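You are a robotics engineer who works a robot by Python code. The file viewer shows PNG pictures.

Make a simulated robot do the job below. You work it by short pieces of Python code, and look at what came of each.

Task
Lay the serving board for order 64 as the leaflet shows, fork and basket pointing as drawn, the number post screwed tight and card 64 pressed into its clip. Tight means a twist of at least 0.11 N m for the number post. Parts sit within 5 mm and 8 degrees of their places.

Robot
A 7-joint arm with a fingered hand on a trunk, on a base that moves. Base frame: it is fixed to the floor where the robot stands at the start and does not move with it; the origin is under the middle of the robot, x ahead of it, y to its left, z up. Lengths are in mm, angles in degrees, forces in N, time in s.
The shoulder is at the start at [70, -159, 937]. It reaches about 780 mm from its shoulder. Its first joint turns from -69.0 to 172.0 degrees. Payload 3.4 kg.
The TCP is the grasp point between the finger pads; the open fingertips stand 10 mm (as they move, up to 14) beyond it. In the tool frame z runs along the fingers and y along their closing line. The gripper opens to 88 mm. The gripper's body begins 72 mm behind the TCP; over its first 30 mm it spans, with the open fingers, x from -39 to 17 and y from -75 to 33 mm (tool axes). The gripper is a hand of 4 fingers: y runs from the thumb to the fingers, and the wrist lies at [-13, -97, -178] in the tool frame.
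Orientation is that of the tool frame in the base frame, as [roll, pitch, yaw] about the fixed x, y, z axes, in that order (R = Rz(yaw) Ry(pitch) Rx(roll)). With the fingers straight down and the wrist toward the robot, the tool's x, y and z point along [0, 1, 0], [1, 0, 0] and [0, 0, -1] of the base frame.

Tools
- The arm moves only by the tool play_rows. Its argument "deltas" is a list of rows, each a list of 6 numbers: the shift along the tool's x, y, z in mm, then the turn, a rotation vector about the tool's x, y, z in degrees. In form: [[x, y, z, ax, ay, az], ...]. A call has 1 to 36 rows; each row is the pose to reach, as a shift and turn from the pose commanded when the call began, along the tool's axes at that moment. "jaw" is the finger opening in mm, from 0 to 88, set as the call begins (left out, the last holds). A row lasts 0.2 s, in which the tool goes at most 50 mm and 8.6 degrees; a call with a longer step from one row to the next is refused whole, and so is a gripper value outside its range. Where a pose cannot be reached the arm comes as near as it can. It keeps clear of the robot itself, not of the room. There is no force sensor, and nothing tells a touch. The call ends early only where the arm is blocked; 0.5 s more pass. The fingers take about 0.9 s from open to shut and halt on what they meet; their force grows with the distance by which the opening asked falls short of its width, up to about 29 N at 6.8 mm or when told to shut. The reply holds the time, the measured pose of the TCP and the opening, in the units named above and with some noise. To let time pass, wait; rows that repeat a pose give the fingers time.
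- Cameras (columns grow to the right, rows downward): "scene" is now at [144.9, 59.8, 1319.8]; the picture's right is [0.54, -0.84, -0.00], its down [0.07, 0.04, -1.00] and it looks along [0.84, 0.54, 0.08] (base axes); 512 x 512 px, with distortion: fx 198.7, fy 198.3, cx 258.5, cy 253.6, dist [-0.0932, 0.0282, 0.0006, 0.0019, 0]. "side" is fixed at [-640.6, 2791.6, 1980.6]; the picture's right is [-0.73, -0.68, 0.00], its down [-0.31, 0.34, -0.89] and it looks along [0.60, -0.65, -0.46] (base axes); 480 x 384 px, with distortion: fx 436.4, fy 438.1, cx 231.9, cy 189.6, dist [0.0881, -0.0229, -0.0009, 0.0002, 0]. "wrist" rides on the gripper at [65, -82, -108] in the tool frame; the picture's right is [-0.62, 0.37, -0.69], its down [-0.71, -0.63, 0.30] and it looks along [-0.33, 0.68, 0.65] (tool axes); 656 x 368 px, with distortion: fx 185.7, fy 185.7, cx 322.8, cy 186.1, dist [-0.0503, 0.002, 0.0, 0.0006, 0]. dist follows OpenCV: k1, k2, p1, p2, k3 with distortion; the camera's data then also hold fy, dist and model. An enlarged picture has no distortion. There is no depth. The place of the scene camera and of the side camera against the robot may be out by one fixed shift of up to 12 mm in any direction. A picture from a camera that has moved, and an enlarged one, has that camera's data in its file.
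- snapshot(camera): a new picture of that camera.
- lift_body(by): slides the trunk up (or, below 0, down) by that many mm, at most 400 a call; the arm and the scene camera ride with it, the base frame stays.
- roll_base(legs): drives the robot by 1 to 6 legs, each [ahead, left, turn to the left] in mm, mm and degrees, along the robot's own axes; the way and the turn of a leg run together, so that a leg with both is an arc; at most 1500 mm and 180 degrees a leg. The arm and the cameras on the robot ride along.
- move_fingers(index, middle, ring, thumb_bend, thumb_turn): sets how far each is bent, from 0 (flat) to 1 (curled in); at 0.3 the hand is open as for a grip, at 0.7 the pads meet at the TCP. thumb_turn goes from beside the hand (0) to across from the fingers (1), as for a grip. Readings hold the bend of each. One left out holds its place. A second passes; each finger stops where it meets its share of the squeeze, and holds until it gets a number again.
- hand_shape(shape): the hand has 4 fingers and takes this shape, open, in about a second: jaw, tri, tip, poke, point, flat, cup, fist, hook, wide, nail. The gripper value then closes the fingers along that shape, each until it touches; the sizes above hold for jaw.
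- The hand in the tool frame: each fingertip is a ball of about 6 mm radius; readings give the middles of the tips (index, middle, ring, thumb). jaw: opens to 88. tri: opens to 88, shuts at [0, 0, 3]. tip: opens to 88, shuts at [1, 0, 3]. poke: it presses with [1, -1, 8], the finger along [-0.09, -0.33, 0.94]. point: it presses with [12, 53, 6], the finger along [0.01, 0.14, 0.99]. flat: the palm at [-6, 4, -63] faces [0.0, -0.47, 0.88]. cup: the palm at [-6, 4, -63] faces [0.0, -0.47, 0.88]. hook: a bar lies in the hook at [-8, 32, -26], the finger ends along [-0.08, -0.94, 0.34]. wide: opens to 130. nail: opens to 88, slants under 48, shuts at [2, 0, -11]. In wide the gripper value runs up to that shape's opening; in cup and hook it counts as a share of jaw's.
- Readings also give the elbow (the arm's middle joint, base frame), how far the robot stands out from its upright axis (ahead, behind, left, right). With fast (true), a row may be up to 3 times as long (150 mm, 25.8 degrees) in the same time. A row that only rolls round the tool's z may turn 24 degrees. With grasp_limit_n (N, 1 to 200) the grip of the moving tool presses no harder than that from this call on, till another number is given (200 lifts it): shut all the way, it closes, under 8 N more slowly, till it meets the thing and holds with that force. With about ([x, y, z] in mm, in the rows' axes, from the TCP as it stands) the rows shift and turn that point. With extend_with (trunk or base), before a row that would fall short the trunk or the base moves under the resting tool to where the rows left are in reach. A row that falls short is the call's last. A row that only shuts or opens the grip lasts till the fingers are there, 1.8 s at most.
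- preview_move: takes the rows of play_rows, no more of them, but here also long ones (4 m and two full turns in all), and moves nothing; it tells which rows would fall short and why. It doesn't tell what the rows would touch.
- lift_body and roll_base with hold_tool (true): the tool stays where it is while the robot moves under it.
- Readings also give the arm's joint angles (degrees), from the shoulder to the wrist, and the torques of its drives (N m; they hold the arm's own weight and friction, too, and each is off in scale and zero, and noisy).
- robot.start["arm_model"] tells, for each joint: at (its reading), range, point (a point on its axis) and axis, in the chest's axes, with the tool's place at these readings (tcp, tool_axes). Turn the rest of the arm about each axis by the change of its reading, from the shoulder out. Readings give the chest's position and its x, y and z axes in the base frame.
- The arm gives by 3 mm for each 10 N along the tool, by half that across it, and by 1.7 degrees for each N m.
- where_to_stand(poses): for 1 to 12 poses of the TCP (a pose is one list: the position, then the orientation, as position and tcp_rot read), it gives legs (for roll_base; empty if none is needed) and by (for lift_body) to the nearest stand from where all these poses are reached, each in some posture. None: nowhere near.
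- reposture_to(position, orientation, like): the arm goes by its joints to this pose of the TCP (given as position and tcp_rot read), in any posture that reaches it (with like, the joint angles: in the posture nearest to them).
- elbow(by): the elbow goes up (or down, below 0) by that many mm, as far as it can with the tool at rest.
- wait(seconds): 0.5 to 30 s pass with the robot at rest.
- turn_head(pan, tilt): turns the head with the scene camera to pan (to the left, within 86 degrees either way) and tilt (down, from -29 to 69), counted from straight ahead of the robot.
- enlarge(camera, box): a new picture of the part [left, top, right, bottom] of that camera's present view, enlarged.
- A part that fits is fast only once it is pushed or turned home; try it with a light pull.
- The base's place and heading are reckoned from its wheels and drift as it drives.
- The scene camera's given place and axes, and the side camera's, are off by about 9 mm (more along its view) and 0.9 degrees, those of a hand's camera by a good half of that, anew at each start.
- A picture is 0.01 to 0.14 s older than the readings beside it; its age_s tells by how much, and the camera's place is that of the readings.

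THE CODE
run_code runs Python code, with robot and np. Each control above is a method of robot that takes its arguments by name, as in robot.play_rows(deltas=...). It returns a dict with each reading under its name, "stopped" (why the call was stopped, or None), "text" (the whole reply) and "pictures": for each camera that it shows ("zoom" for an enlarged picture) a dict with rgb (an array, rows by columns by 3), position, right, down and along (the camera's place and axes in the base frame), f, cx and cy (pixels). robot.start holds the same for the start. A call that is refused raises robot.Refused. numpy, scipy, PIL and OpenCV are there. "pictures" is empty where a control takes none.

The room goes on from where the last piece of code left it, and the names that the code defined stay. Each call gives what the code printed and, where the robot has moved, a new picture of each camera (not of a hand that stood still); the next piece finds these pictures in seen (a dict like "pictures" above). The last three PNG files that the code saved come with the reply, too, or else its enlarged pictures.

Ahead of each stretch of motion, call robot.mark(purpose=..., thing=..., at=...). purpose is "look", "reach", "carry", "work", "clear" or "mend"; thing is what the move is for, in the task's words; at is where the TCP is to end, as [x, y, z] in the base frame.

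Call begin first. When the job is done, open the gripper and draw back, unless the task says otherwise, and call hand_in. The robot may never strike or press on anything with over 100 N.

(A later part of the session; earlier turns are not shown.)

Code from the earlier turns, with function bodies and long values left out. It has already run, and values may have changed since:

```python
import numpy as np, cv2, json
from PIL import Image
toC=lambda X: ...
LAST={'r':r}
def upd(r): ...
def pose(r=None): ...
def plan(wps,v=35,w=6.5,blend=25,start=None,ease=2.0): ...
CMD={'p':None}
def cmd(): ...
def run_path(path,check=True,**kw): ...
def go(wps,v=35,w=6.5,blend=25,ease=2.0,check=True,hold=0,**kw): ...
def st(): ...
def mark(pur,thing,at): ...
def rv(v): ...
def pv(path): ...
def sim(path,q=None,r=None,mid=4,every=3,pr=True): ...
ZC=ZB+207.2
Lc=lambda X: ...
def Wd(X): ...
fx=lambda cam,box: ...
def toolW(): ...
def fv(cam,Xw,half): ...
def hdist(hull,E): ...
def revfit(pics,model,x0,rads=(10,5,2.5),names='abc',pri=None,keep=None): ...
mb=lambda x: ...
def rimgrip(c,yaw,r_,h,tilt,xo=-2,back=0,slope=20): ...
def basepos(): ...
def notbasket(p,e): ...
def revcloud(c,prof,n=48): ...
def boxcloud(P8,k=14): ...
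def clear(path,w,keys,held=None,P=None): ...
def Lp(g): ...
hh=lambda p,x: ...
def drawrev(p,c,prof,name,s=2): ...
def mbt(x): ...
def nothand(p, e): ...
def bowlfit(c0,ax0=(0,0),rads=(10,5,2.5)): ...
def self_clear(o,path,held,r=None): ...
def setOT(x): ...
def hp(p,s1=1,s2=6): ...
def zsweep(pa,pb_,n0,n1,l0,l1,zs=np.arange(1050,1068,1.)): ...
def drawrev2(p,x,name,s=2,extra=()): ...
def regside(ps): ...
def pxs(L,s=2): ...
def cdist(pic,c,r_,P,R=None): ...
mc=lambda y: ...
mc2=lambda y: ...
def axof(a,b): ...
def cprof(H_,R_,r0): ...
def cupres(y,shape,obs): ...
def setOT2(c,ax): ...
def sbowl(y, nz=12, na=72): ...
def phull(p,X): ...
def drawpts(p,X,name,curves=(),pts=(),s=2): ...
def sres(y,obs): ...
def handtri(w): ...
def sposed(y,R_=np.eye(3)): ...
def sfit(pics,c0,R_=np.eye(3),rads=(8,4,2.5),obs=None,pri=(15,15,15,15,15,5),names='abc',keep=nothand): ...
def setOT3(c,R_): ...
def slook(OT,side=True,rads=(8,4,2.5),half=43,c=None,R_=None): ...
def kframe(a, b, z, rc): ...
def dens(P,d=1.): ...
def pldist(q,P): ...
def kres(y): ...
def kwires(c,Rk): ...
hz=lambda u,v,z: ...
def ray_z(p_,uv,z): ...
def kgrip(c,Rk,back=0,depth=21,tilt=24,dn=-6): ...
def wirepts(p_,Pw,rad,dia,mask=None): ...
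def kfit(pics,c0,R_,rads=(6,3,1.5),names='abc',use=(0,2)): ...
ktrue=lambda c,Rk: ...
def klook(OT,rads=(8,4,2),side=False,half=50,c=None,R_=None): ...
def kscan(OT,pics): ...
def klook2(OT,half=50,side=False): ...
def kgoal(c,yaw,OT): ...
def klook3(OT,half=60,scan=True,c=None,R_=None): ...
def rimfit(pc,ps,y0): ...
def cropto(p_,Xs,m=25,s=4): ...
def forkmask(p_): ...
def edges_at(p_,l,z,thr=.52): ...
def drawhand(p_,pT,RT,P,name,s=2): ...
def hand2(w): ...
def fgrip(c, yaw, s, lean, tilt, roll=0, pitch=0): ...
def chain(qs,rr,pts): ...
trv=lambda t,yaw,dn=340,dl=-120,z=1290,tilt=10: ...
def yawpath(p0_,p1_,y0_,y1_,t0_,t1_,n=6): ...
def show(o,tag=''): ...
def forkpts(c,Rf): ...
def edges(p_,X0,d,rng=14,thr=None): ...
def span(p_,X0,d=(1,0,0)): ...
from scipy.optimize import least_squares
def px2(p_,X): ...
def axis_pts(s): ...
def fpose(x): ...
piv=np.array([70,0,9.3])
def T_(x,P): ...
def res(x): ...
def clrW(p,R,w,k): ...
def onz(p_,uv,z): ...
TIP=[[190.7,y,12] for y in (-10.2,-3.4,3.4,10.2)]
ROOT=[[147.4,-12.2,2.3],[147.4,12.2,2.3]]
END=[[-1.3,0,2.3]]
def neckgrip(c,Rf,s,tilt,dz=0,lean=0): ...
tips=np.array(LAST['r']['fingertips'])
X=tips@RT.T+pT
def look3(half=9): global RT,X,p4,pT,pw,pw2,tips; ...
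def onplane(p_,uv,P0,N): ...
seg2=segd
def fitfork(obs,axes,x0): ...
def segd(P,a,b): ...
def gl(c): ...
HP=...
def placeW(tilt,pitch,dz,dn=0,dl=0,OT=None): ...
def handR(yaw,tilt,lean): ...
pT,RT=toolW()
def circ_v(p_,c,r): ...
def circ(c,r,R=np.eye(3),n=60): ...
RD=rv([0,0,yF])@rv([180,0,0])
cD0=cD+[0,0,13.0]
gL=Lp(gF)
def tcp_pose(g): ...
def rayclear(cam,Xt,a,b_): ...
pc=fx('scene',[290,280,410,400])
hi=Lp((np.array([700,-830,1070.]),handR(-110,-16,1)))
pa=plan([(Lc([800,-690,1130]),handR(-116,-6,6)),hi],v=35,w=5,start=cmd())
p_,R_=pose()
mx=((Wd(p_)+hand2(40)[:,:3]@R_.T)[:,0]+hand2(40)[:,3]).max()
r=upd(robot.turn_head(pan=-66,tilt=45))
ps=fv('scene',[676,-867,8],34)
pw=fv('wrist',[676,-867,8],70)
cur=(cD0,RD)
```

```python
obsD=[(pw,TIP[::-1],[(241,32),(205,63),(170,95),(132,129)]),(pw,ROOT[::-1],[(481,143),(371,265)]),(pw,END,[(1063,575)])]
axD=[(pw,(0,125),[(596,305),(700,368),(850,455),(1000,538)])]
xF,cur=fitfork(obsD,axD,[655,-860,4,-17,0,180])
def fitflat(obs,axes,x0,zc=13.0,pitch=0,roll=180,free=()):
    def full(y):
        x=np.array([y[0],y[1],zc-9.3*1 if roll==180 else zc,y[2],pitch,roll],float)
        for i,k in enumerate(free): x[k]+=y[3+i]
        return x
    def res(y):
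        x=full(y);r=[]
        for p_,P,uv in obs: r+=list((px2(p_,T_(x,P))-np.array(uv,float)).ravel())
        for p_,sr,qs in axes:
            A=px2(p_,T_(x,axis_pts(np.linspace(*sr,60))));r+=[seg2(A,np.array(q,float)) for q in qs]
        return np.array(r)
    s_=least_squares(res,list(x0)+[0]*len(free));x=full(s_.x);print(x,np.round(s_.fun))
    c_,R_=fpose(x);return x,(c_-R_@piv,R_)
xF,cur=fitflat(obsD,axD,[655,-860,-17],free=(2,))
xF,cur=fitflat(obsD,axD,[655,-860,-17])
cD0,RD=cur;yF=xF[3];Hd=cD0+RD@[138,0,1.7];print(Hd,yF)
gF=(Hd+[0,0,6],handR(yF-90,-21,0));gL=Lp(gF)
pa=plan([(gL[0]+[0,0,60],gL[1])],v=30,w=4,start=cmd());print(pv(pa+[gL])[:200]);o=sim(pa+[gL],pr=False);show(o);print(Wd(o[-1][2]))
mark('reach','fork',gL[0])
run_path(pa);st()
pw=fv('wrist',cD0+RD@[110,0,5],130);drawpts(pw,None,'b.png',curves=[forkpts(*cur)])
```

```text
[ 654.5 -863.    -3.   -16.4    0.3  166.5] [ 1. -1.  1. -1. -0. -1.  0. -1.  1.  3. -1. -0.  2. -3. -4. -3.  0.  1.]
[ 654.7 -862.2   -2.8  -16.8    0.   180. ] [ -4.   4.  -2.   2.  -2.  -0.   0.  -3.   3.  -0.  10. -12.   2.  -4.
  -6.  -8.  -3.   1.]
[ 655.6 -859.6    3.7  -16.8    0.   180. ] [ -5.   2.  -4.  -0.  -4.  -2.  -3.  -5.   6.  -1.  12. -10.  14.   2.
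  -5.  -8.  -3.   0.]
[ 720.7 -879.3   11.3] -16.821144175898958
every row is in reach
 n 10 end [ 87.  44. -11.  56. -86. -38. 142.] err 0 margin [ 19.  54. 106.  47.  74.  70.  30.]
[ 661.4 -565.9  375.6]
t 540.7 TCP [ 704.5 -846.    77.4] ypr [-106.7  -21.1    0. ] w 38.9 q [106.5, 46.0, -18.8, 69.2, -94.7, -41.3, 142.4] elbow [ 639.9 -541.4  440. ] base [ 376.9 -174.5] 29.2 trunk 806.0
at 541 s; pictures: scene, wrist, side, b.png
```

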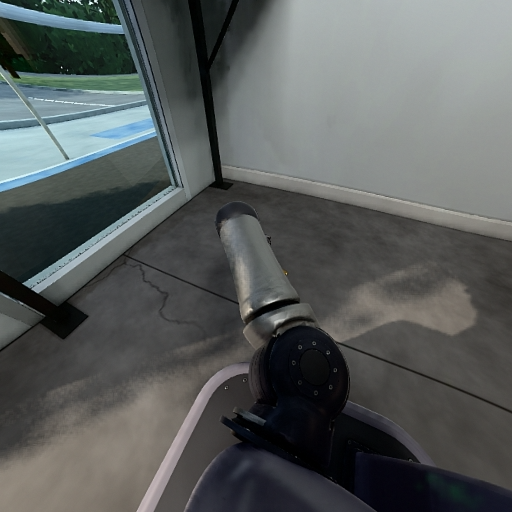

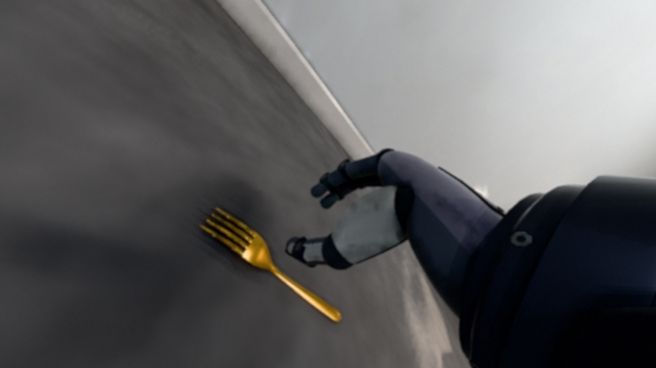

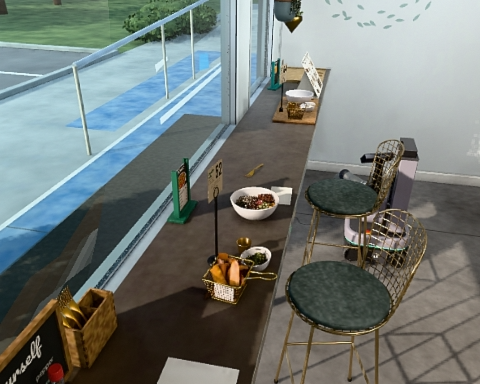

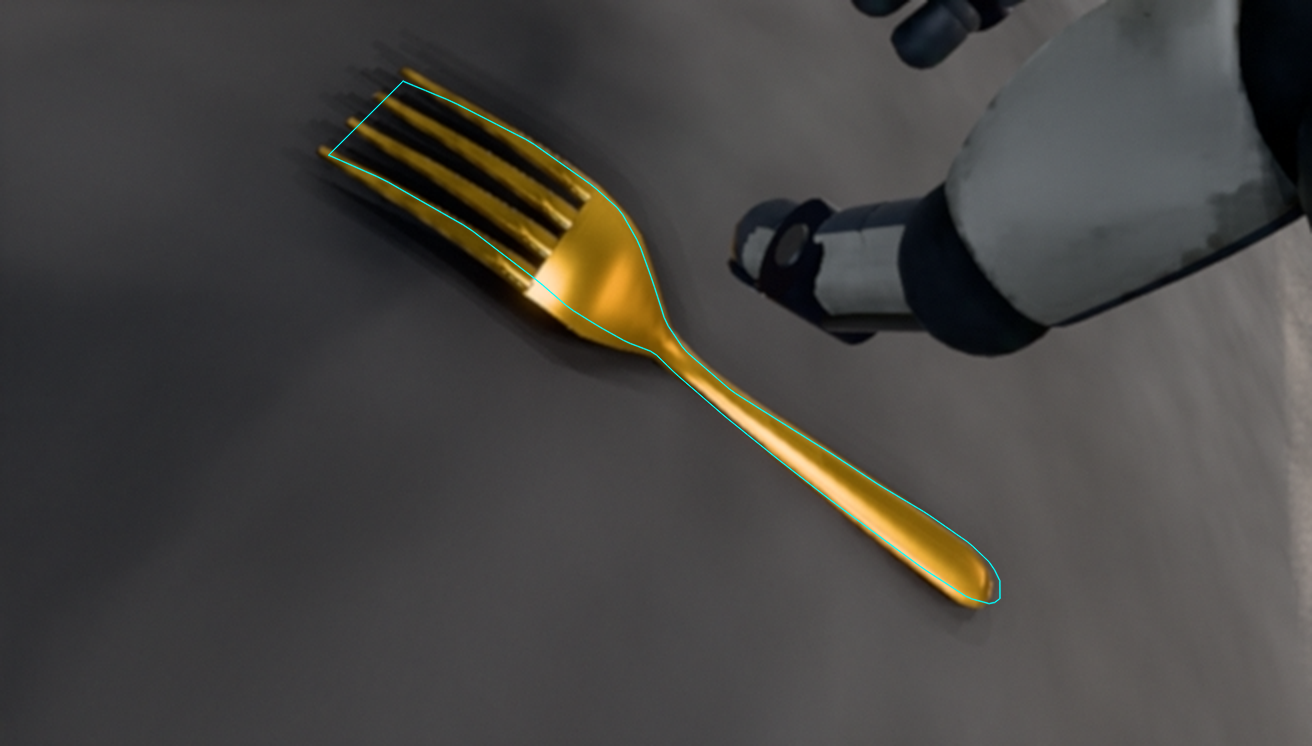

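```python
pwA=obsD[0][0];uA=[(241,32),(205,63),(170,95),(132,129),(481,143),(371,265),(1063,575)]
pwB=pw;uB=[(404,71),(376,95),(349,121),(320,150),(596,187),(525,292),(988,594)]
def tri2(obs):
    s_=least_squares(lambda x:np.concatenate([px2(p_,x)[0]-np.array(u,float) for p_,u in obs]),[700,-870,5.]);return s_.x,s_.fun
for a,b_,nm in zip(uA,uB,['tipfar','t','t','tipnear','rootfar','rootnear','end']):
    x,f=tri2([(pwA,a),(pwB,b_)]);print(nm,x,f.round(),'fork frame',(x-cD0)@RD)
print(toC(pwA['position']),toC(pwB['position']))
pz=fv('wrist',Hd+RD@[14,0,0],55);drawpts(pz,None,'a.png')
obsE=[(pwB,TIP[::-1],uB[:4]),(pwB,ROOT[::-1],uB[4:6]),(pwB,END,uB[6:])];axE=[(pwB,(0,125),[(664,340),(740,410),(850,492),(940,560)])]
xF,cur=fitfork(obsD+obsE,axD+axE,[655,-860,4,-17,0,180])
xF,cur=fitflat(obsD+obsE,axD+axE,[655,-860,-17],free=(2,))
```

```text
tipfar [ 768.  -901.5    8.1] [ 1.  1. -1. -1.] fork frame [189.7   7.5   4.9]
t [ 769.9 -895.8    5.8] [ 0.  1. -0. -1.] fork frame [189.9   1.5   7.2]
t [ 771.6 -889.9    3.9] [ 0.  0. -0. -0.] fork frame [189.8  -4.6   9.1]
tipnear [ 773.3 -883.6    2.3] [ 0.  1. -0. -1.] fork frame [189.6 -11.1  10.7]
rootfar [ 728.  -890.6   16.3] [ 0.  1. -0. -1.] fork frame [148.3   8.7  -3.3]
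rootnear [ 733.9 -868.5    9.8] [ 0.  1. -0. -1.] fork frame [147.5 -14.1   3.2]
end [ 588.5 -839.6    7.1] [-0.  2.  0. -2.] fork frame [-0.1  0.2  5.9]
[ 794.9 -744.7  353.4] [ 812.3 -785.6  150.7]
[ 654.7 -861.1    1.3  -15.5   -2.3  166.8] [ 1. -4.  1. -3. -1. -2. -1. -2.  9.  4.  5.  4.  5.  1. -5. -3. -3. -2.
 -3. -2. -4. -2.  0.  3.  1.  3. -1. -3. -3. -3. -1. -1. -2. -0. -0.  2.]
[ 655.1 -859.9    2.5  -17.1    0.   180. ] [ -1.   2.   1.  -0.   1.  -2.   2.  -5.   9.  -0.  15. -10.  12.   4.
 -16.   6. -10.   3.  -7.   0.  -4.  -4.  -8.   2.   8. -10.  12.  -1.
  -4.  -9.  -4.  -1.  -3.  -3.  -0.   5.]
at 541 s; pictures: a.png
```

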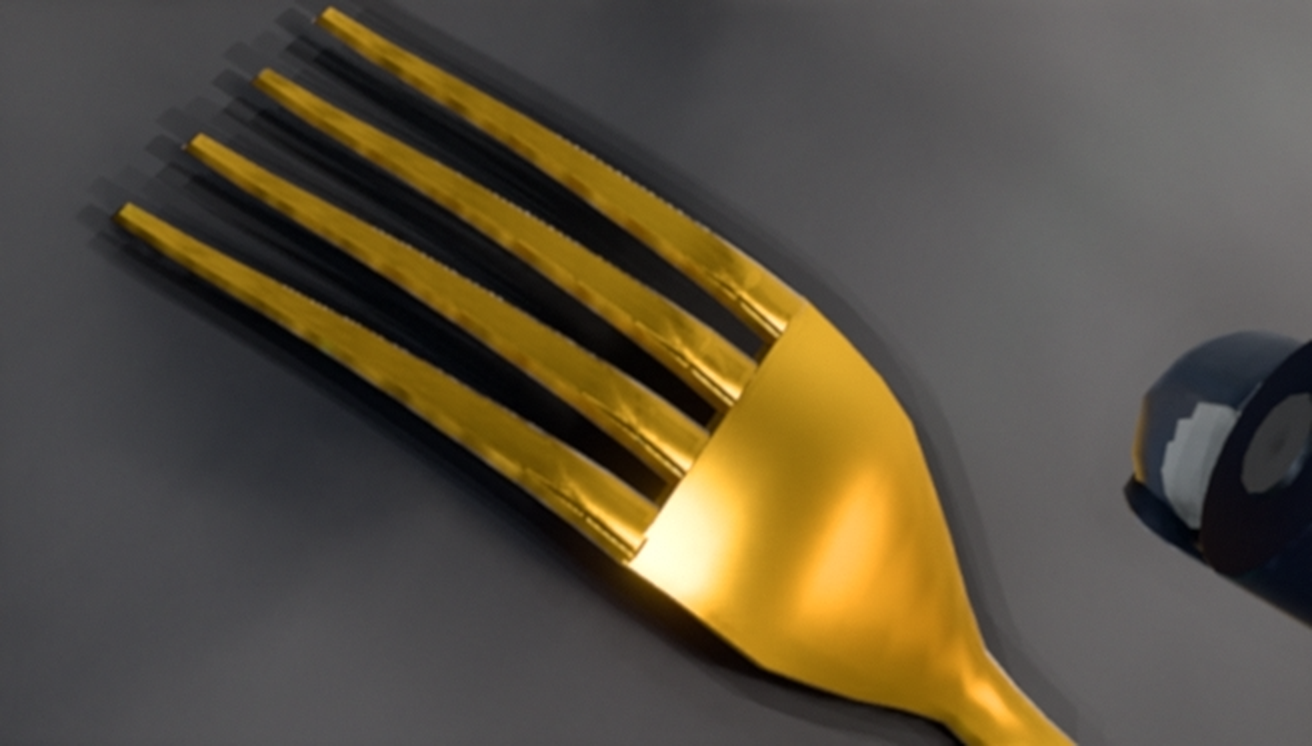

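```python
import inspect
print(TIP,ROOT,END,piv)
print(LAST['r']['text'])
pw=fv('wrist',np.array([690,-870,8.]),130)
xF=np.array([654.7,-861.1,1.3,-15.5,-2.3,166.8]);c_,R_=fpose(xF);curF=(c_-R_@piv,R_)
drawpts(pw,None,'a.png',curves=[forkpts(*curF)])
Image.fromarray(robot.snapshot(camera='wrist')['pictures']['wrist']['rgb']).resize((1312,736),Image.LANCZOS).save('b.png')
Image.fromarray(robot.snapshot(camera='scene')['pictures']['scene']['rgb']).resize((1024,1024),Image.LANCZOS).save('c.png')
```

```text
[[190.7, -10.2, 12], [190.7, -3.4, 12], [190.7, 3.4, 12], [190.7, 10.2, 12]] [[147.4, -12.2, 2.3], [147.4, 12.2, 2.3]] [[-1.3, 0, 2.3]] [70.   0.   9.3]
time: 540.7
position: [1026.3, -398.4, 77.4]
tcp_rot: [158.9, 0.0, 12.3]
width: 38.9
shape: tri
bend: [0.52, 0.52, 0.95, 0.53, 1.0]
fingertips: [[7.0, 25.7, 3.1], [-7.1, 24.7, 3.7], [-20.7, -6.5, -47.2], [-0.1, -26.3, 2.2]]
joint angles: [106.5, 46.0, -18.8, 69.2, -94.7, -41.3, 142.4]
joint torques: [7.52, -4.21, -0.65, -2.9, -0.12, -0.52, 0.03]
elbow: [822.1, -163.3, 440.0]
joints allow a turn about the tool's z of: [50.0, -50.0]
trunk travel left (down, up): [-34.0, 806.0]
robot x, y, heading: [414.2, 30.1, 29.2]
stands out: [447.0, 259.0, 263.0, 711.0]
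chest position: [417.2, 29.0, 411.9]
chest axes: [[0.8726, 0.4884, -0.0004], [-0.4884, 0.8726, 0.002], [0.0013, -0.0015, 1.0]]
head pan, tilt: [-66.0, 45.1]
at 541 s; pictures: a.png, b.png, c.png
```

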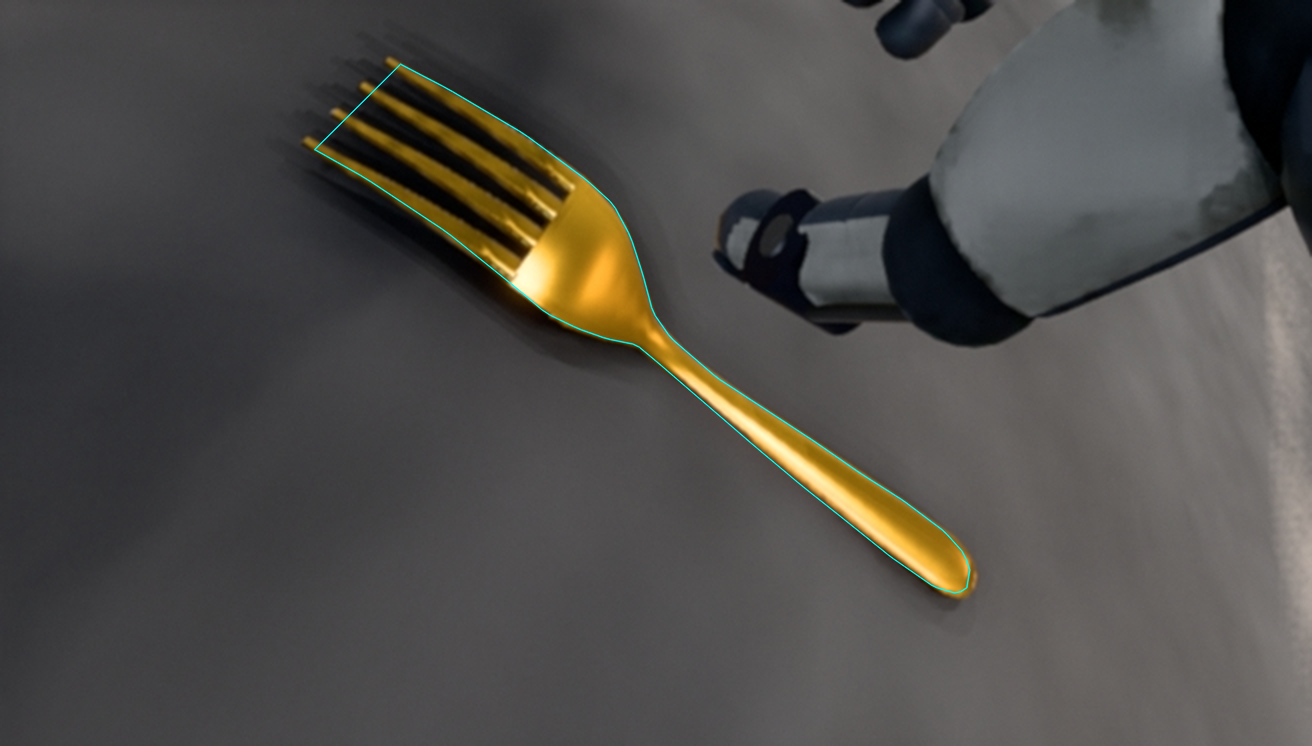

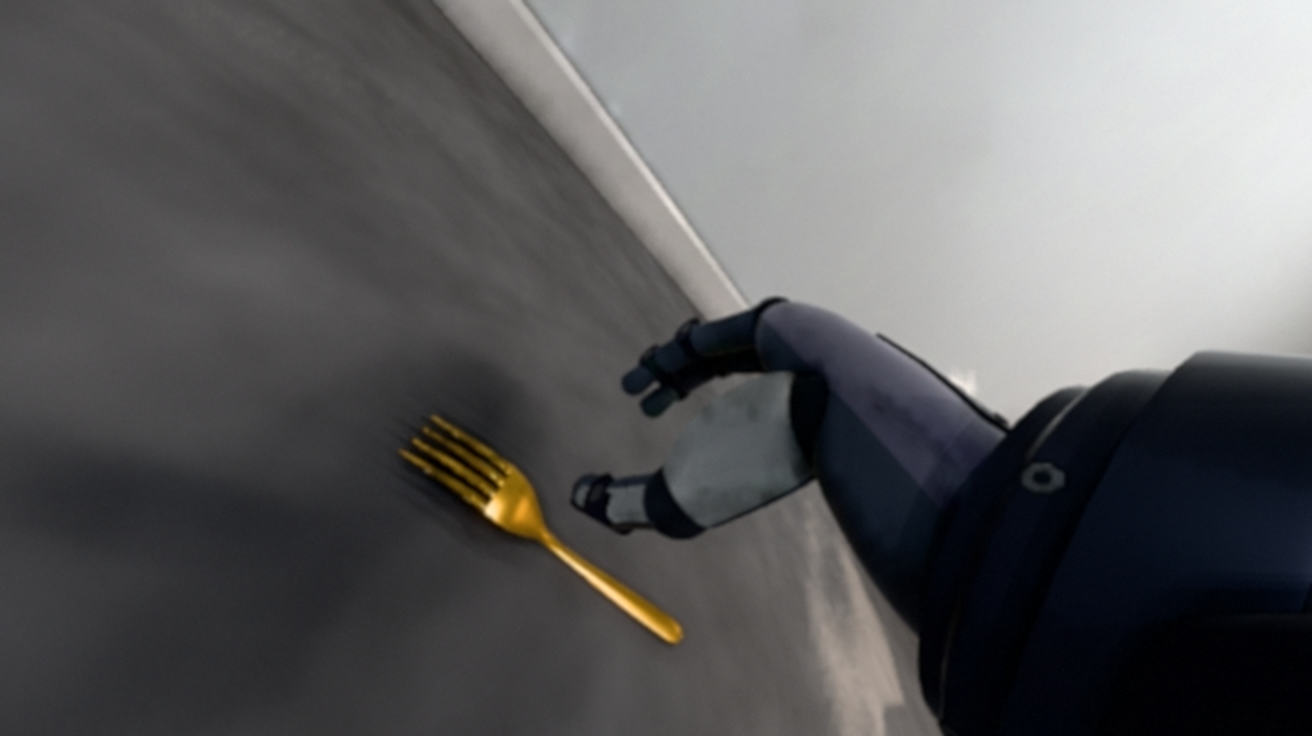

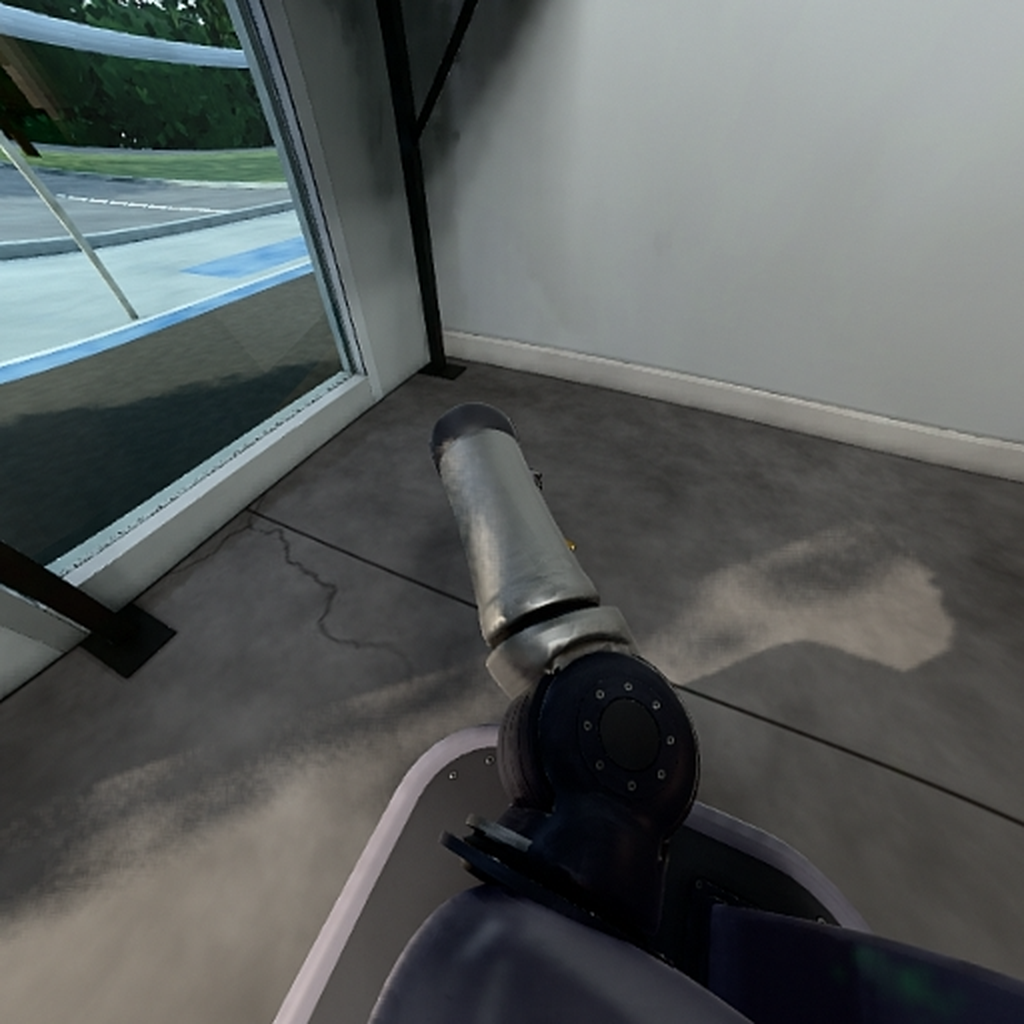

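```python
pw0=pw
Pf=np.array([728,-890.6,15.0]);Pn=np.array([733.9,-868.5,8.5])
print(T_(xF,ROOT),T_(xF,TIP))
yA=-17.0;aF=rv([0,0,yA])@[1,0,0];uF=rv([0,0,yA-90])@[1,0,0]
def hand_idx(Pidx,w,tilt,yaw=yA-90,lean=0):
    R=handR(yaw,tilt,lean);return np.array(Pidx)-R@np.array([7,w/2+6.2,3.2]),R
w1=25
gH=hand_idx(Pf-3.4*aF+[0,0,6+9],w1,-9)
gP=hand_idx((Pf-3.4*aF+8*uF)*[1,1,0]+[0,0,13],w1,-9)
for g in (gH,gP):
    print(g[0],'thumb',g[0]+g[1]@[0,-(w1/2+6.8),2.2],'mid',g[0]+g[1]@[-7,w1/2+5.3,3.7])
path=plan([Lp(gH),Lp(gP)],v=15,w=4,blend=0,start=cmd())
print(pv(path));show(sim(path,pr=False))
print(pose()[0]-cmd()[0])
```

```text
[[ 732.7 -868.7    8.4]
 [ 726.1 -891.6   14. ]] [[ 773.6 -884.4    1.2]
 [ 771.8 -890.8    2.7]
 [ 769.9 -897.1    4.3]
 [ 768.1 -903.5    5.8]]
[ 723.6 -869.4   30.2] thumb [ 729.1 -851.5   25. ] mid [ 711.6 -884.7   29.4]
[ 721.3 -877.1   13.2] thumb [ 726.7 -859.2    8. ] mid [ 709.3 -892.4   12.4]
every row is in reach
 n 7 end [ 93.  54.  -3.  55. -82. -35. 125.] err 0 margin [ 64.  69. 129.  53.  70.  74.  30.]
[-0.8 -1.1  0.1]
at 541 s; pictures: scene, wrist, side
```

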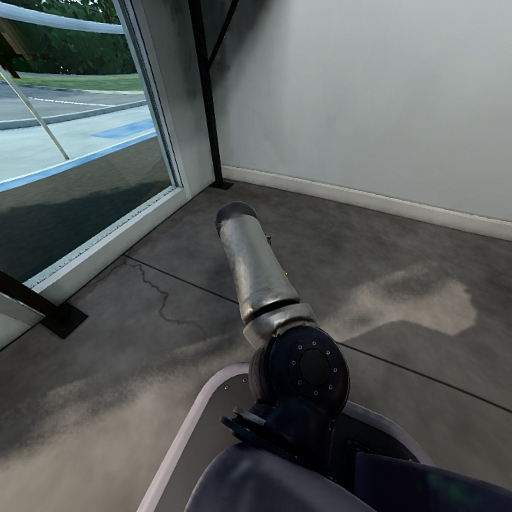

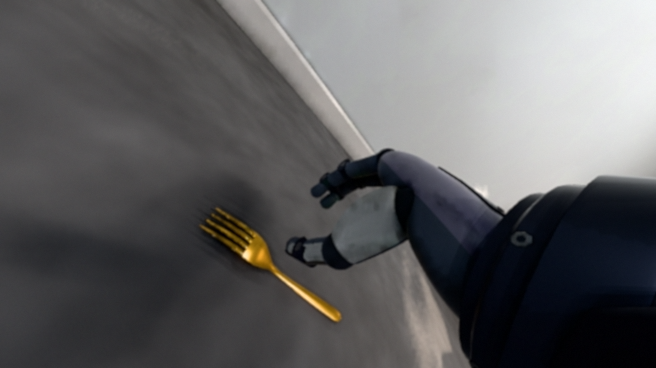

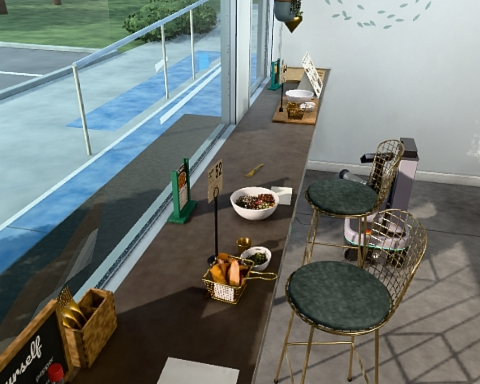

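```python
mark('mend','fork',Lp(gP)[0])
err=pose()[0]-cmd()[0]
g=Lp(gH)
go([(g[0]-err,g[1])],v=18,w=4,jaw=w1)
def lookF(half=90,name='a.png',model=None):
    global pT,RT,tips,X,pw
    pT,RT=toolW();tips=np.array(LAST['r']['fingertips']);X=tips@RT.T+pT
    print('w',LAST['r']['width'],'tips(world)',X[[0,1,3]].round(1).tolist())
    pw=fv('wrist',pT+RT@[10,0,8],half)
    drawpts(pw,None,name,curves=[forkpts(*model)] if model else [],pts=[X[[0,1,3]]])
    return pw
pw1=lookF(170,'a.png',curF);pw1b=lookF(60,'b.png',curF)
```

```text
t 542.3 TCP [ 710.3 -835.2   29.6] ypr [-106.6   -9.3    0. ] w 24.8 q [100.0, 52.6, -8.3, 60.9, -85.0, -35.6, 127.6] elbow [ 616.2 -559.9  414.1] base [ 376.9 -174.5] 29.2 trunk 806.0
w 24.8 tips(world) [[727.3, -888.7, 29.7], [714.3, -885.3, 28.2], [730.7, -852.0, 24.4]]
w 24.8 tips(world) [[727.3, -888.7, 29.7], [714.3, -885.3, 28.2], [730.7, -852.0, 24.4]]
at 542 s; pictures: scene, wrist, side, a.png, b.png
```

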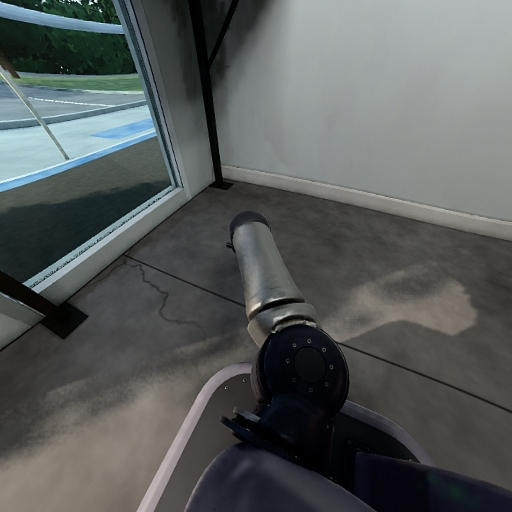

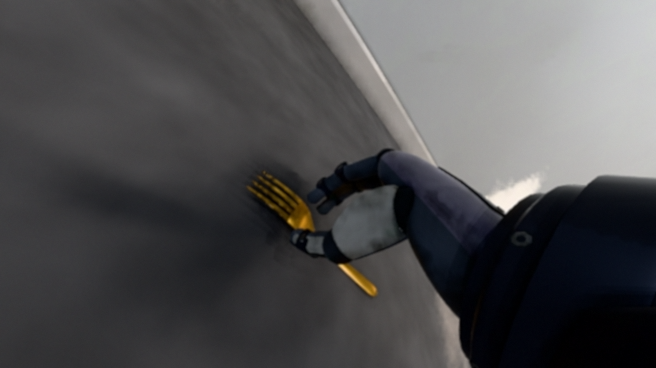

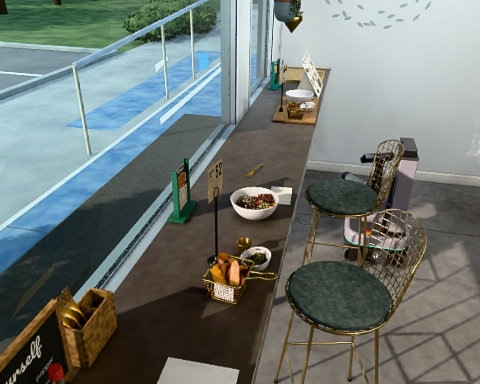

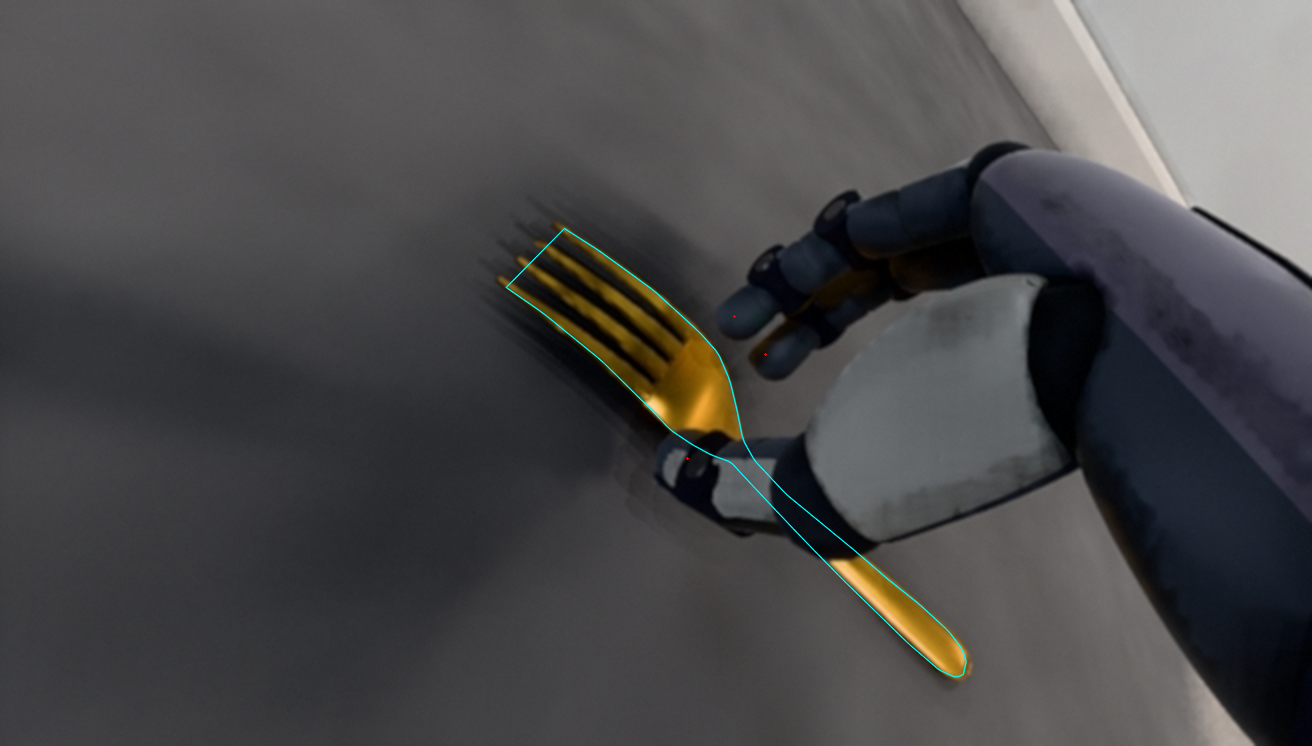

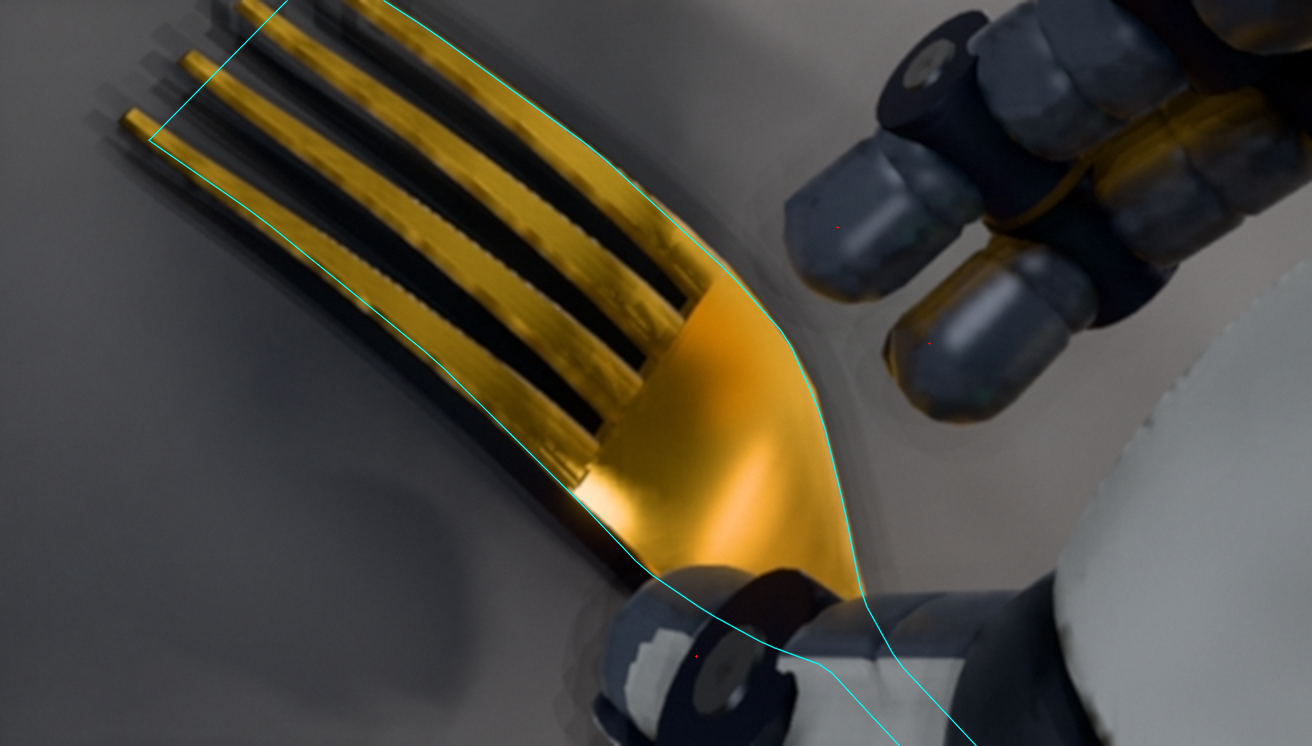

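```python
err=pose()[0]-cmd()[0];print(err)
gC=hand_idx(Pf-3.4*aF+0.5*uF+[0,0,6],w1,-9)
gP=hand_idx((Pf-3.4*aF+7.5*uF)*[1,1,0]+[0,0,14],w1,-9)
go([(Lp(g)[0]-err,Lp(g)[1]) for g in (gC,gP)],v=3.5,w=3,blend=2,ease=1.5,hold=1)
pw2a=lookF(170,'a.png',curF);pw2b=lookF(70,'b.png')
```

```text
[ 1.3 -1.3 -0.5]
t 544.2 TCP [ 704.7 -842.3   13.9] ypr [-106.6   -9.3    0. ] w 24.9 q [93.9, 53.2, -5.1, 56.3, -82.9, -34.3, 125.8] elbow [ 620.3 -558.2  392.8] base [ 376.9 -174.5] 29.2 trunk 806.0
w 24.9 tips(world) [[721.7, -895.7, 14.0], [708.6, -892.4, 12.5], [725.0, -859.0, 8.7]]
w 24.9 tips(world) [[721.7, -895.7, 14.0], [708.6, -892.4, 12.5], [725.0, -859.0, 8.7]]
at 544 s; pictures: scene, wrist, side, a.png, b.png
```

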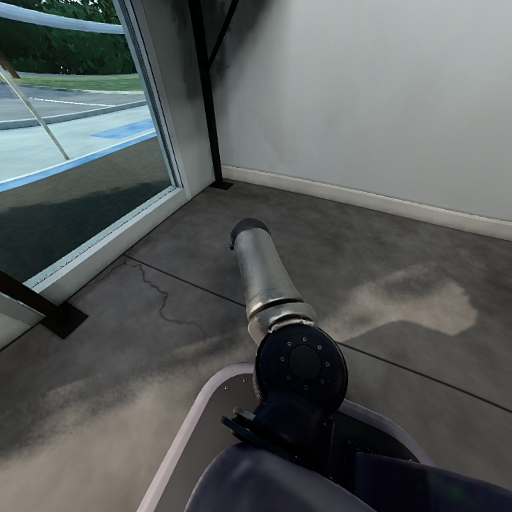

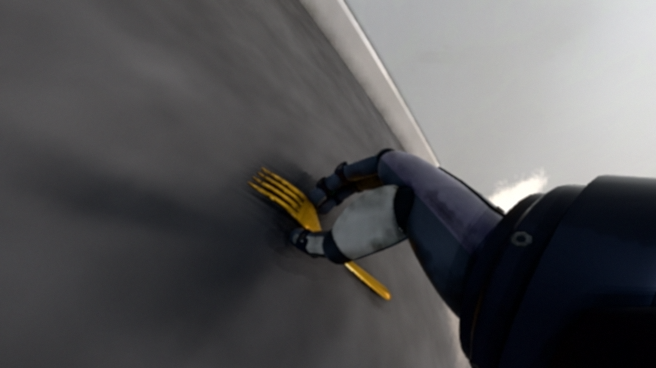

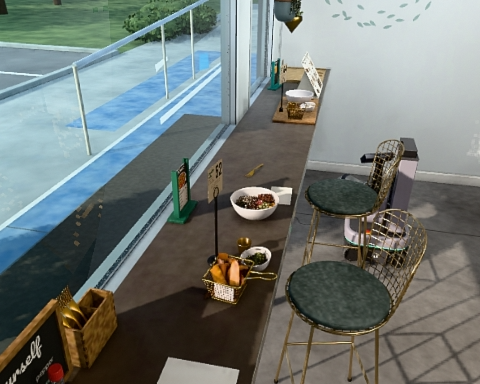

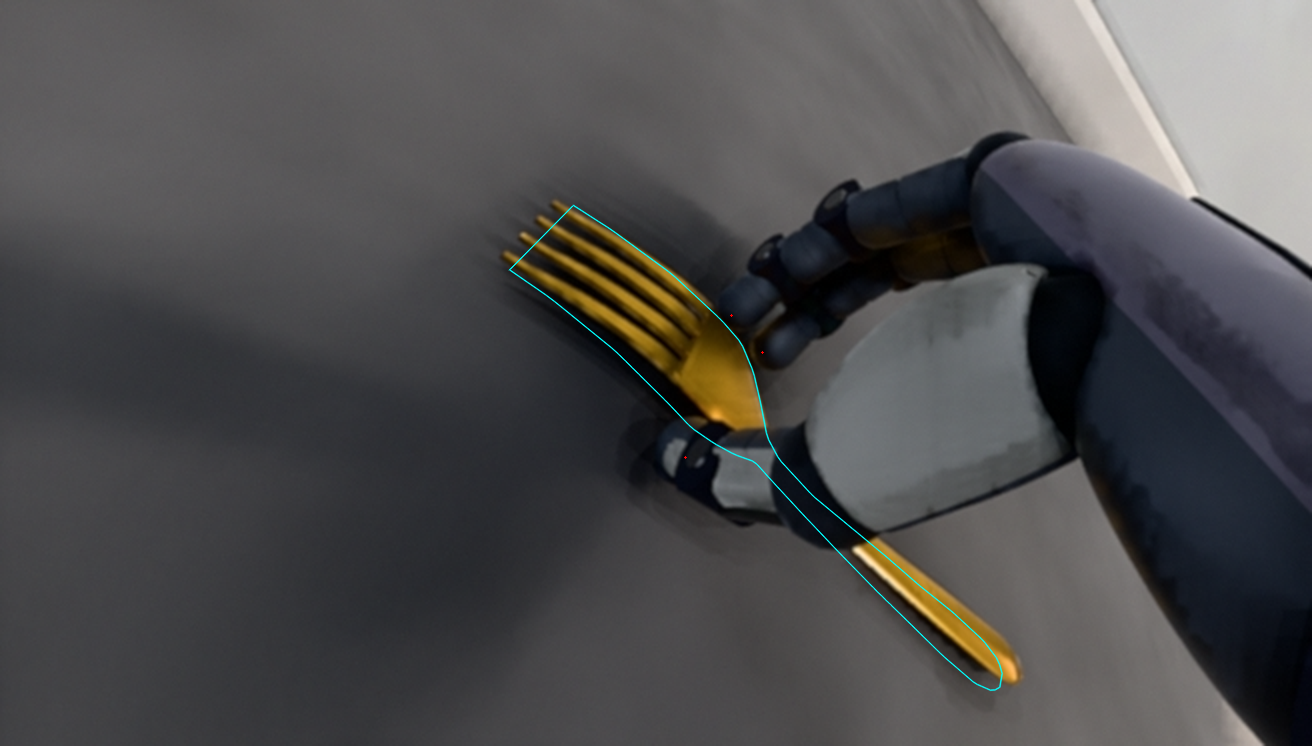

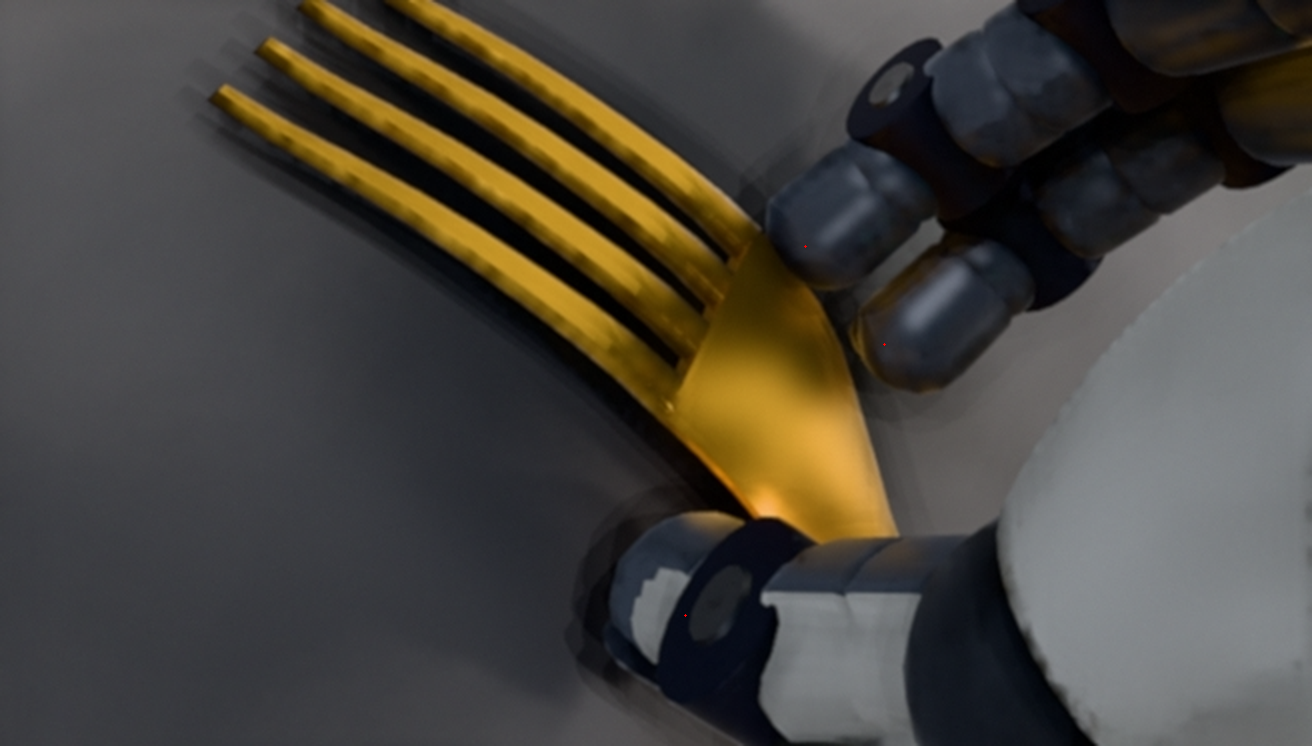

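```python
obs=[(pw2a,TIP,[(503,255),(520,235),(537,218),(553,202)]),(pw2a,END,[(1019,683)]),(pw2b,TIP[:3],[(212,94),(259,45),(303,5)]),(pw2b,ROOT,[(668,408),(759,226)])]
x2,cur2=fitfork(obs,[],xF+[0,0,0,0,0,30])
print(T_(x2,ROOT),T_(x2,TIP),T_(x2,END), T_(x2,axis_pts([60,90,110])))
drawpts(pw2b,None,'b.png',curves=[forkpts(*cur2)])
drawpts(pw2a,None,'a.png',curves=[forkpts(*cur2)])
c,Rf=cur2
print('tips in fork frame',((X[[0,1,3]]-c)@Rf).round(1))
```

```text
[ 654.5 -862.6    5.7  -16.5    1.4  181.7] [ -0.  -2.   0.   0.  -0.   1.  -1.   2.  11. -12.   4.  -6.   2.  -3.
   0.  -5.  -3.   8.  -7.  10.]
[[ 732.3 -873.1   11.1]
 [ 725.3 -896.5   10.4]] [[ 773.  -887.     0.3]
 [ 771.1 -893.5    0.1]
 [ 769.2 -900.    -0.1]
 [ 767.2 -906.5   -0.3]] [[ 586.3 -842.6   14.4]] [[ 644.9 -859.8    6.5]
 [ 673.6 -868.2    3.5]
 [ 692.8 -873.9    4.5]]
tips in fork frame [[143.6  12.4  -1.2]
 [130.2  12.9   0.6]
 [136.5 -23.6   5.3]]
at 544 s; pictures: b.png, a.png
```

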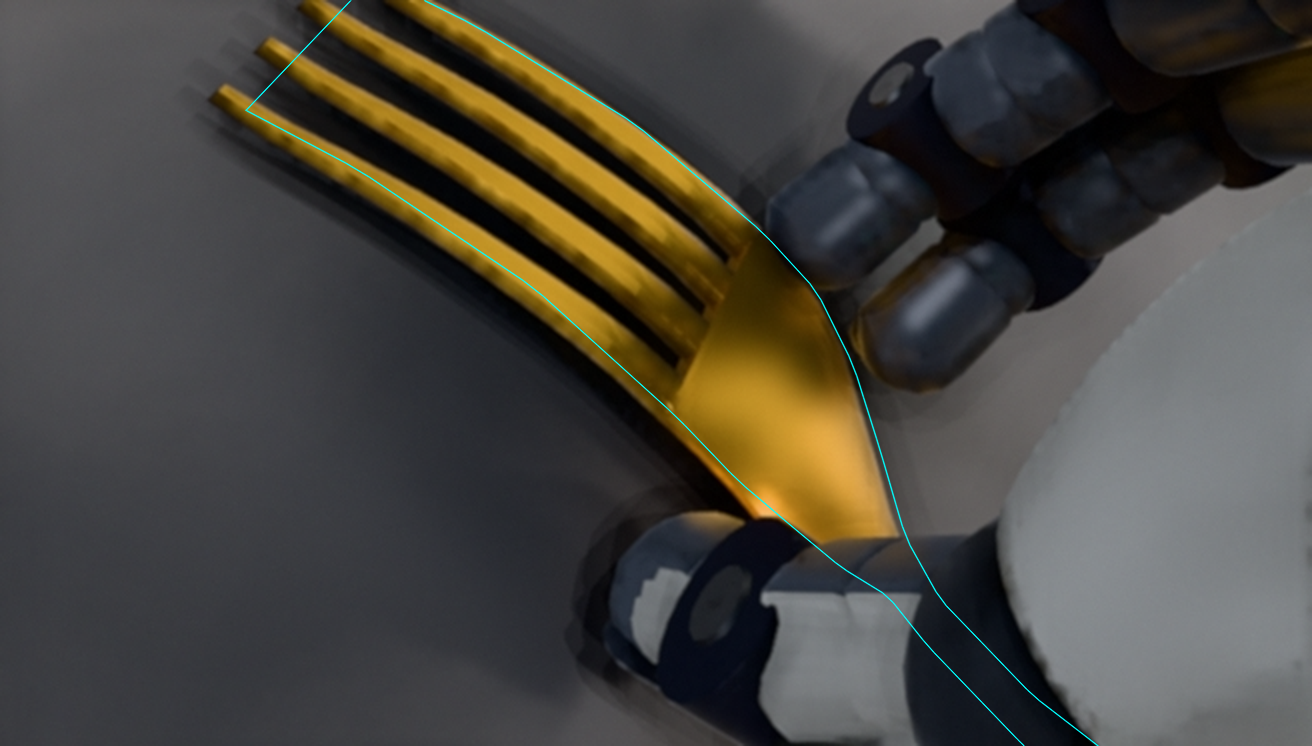

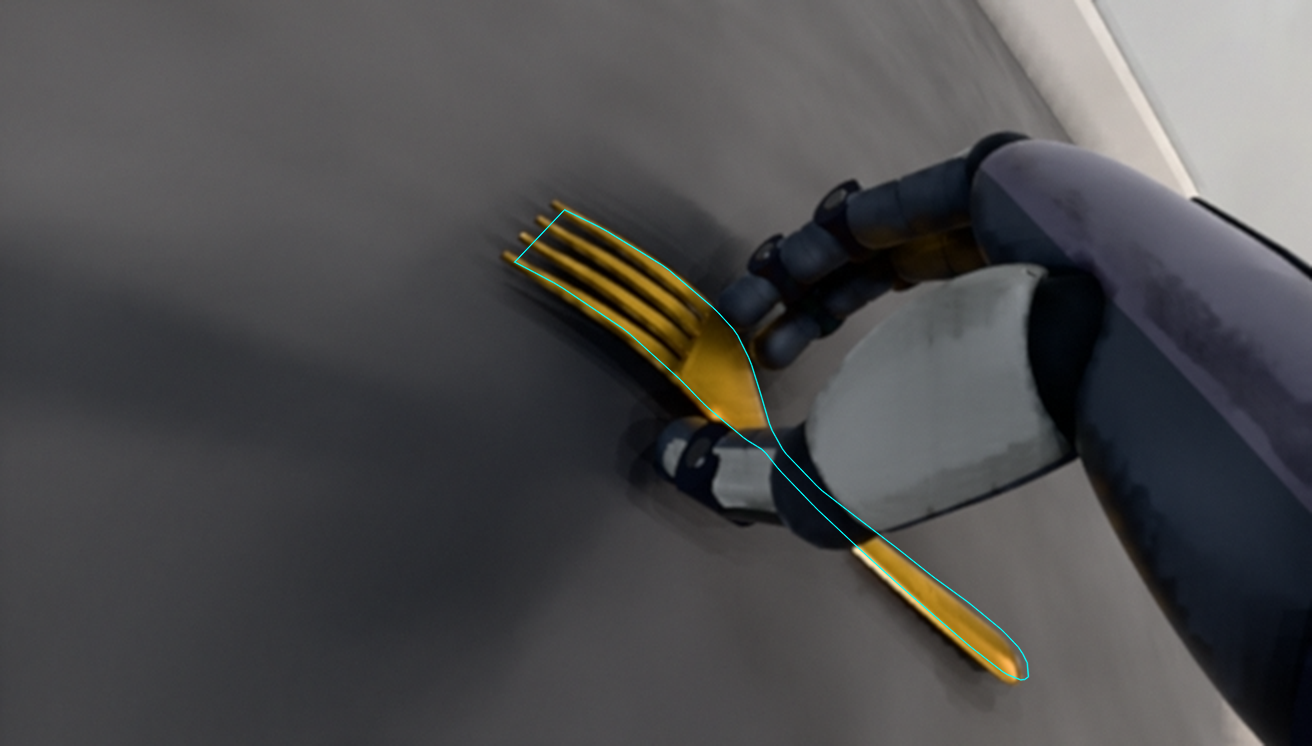

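```python
upd(robot.play_rows(deltas=[[0]*6],jaw=11,grasp_limit_n=6));st()
pw3a=lookF(170,'a.png');pw3b=lookF(70,'b.png')
print(LAST['r']['bend'],LAST['r']['fingertips'])
```

```text
t 545.4 TCP [ 704.7 -842.    13.6] ypr [-106.7   -9.3    0. ] w 15.2 q [93.8, 53.1, -5.1, 56.2, -82.8, -34.2, 125.9] elbow [ 620.3 -558.2  392.8] base [ 376.9 -174.5] 29.2 trunk 806.0
w 15.2 tips(world) [[723.3, -891.6, 12.9], [710.3, -883.7, 14.1], [723.2, -866.2, 9.0]]
w 15.2 tips(world) [[723.3, -891.6, 12.9], [710.3, -883.7, 14.1], [723.2, -866.2, 9.0]]
[0.65, 0.67, 0.98, 0.64, 1.0] [[7.4, 13.3, 2.9], [-7.3, 9.8, 1.1], [-20.7, -5.5, -50.1], [0.0, -11.3, 2.8]]
at 546 s; pictures: scene, wrist, side, a.png, b.png
```

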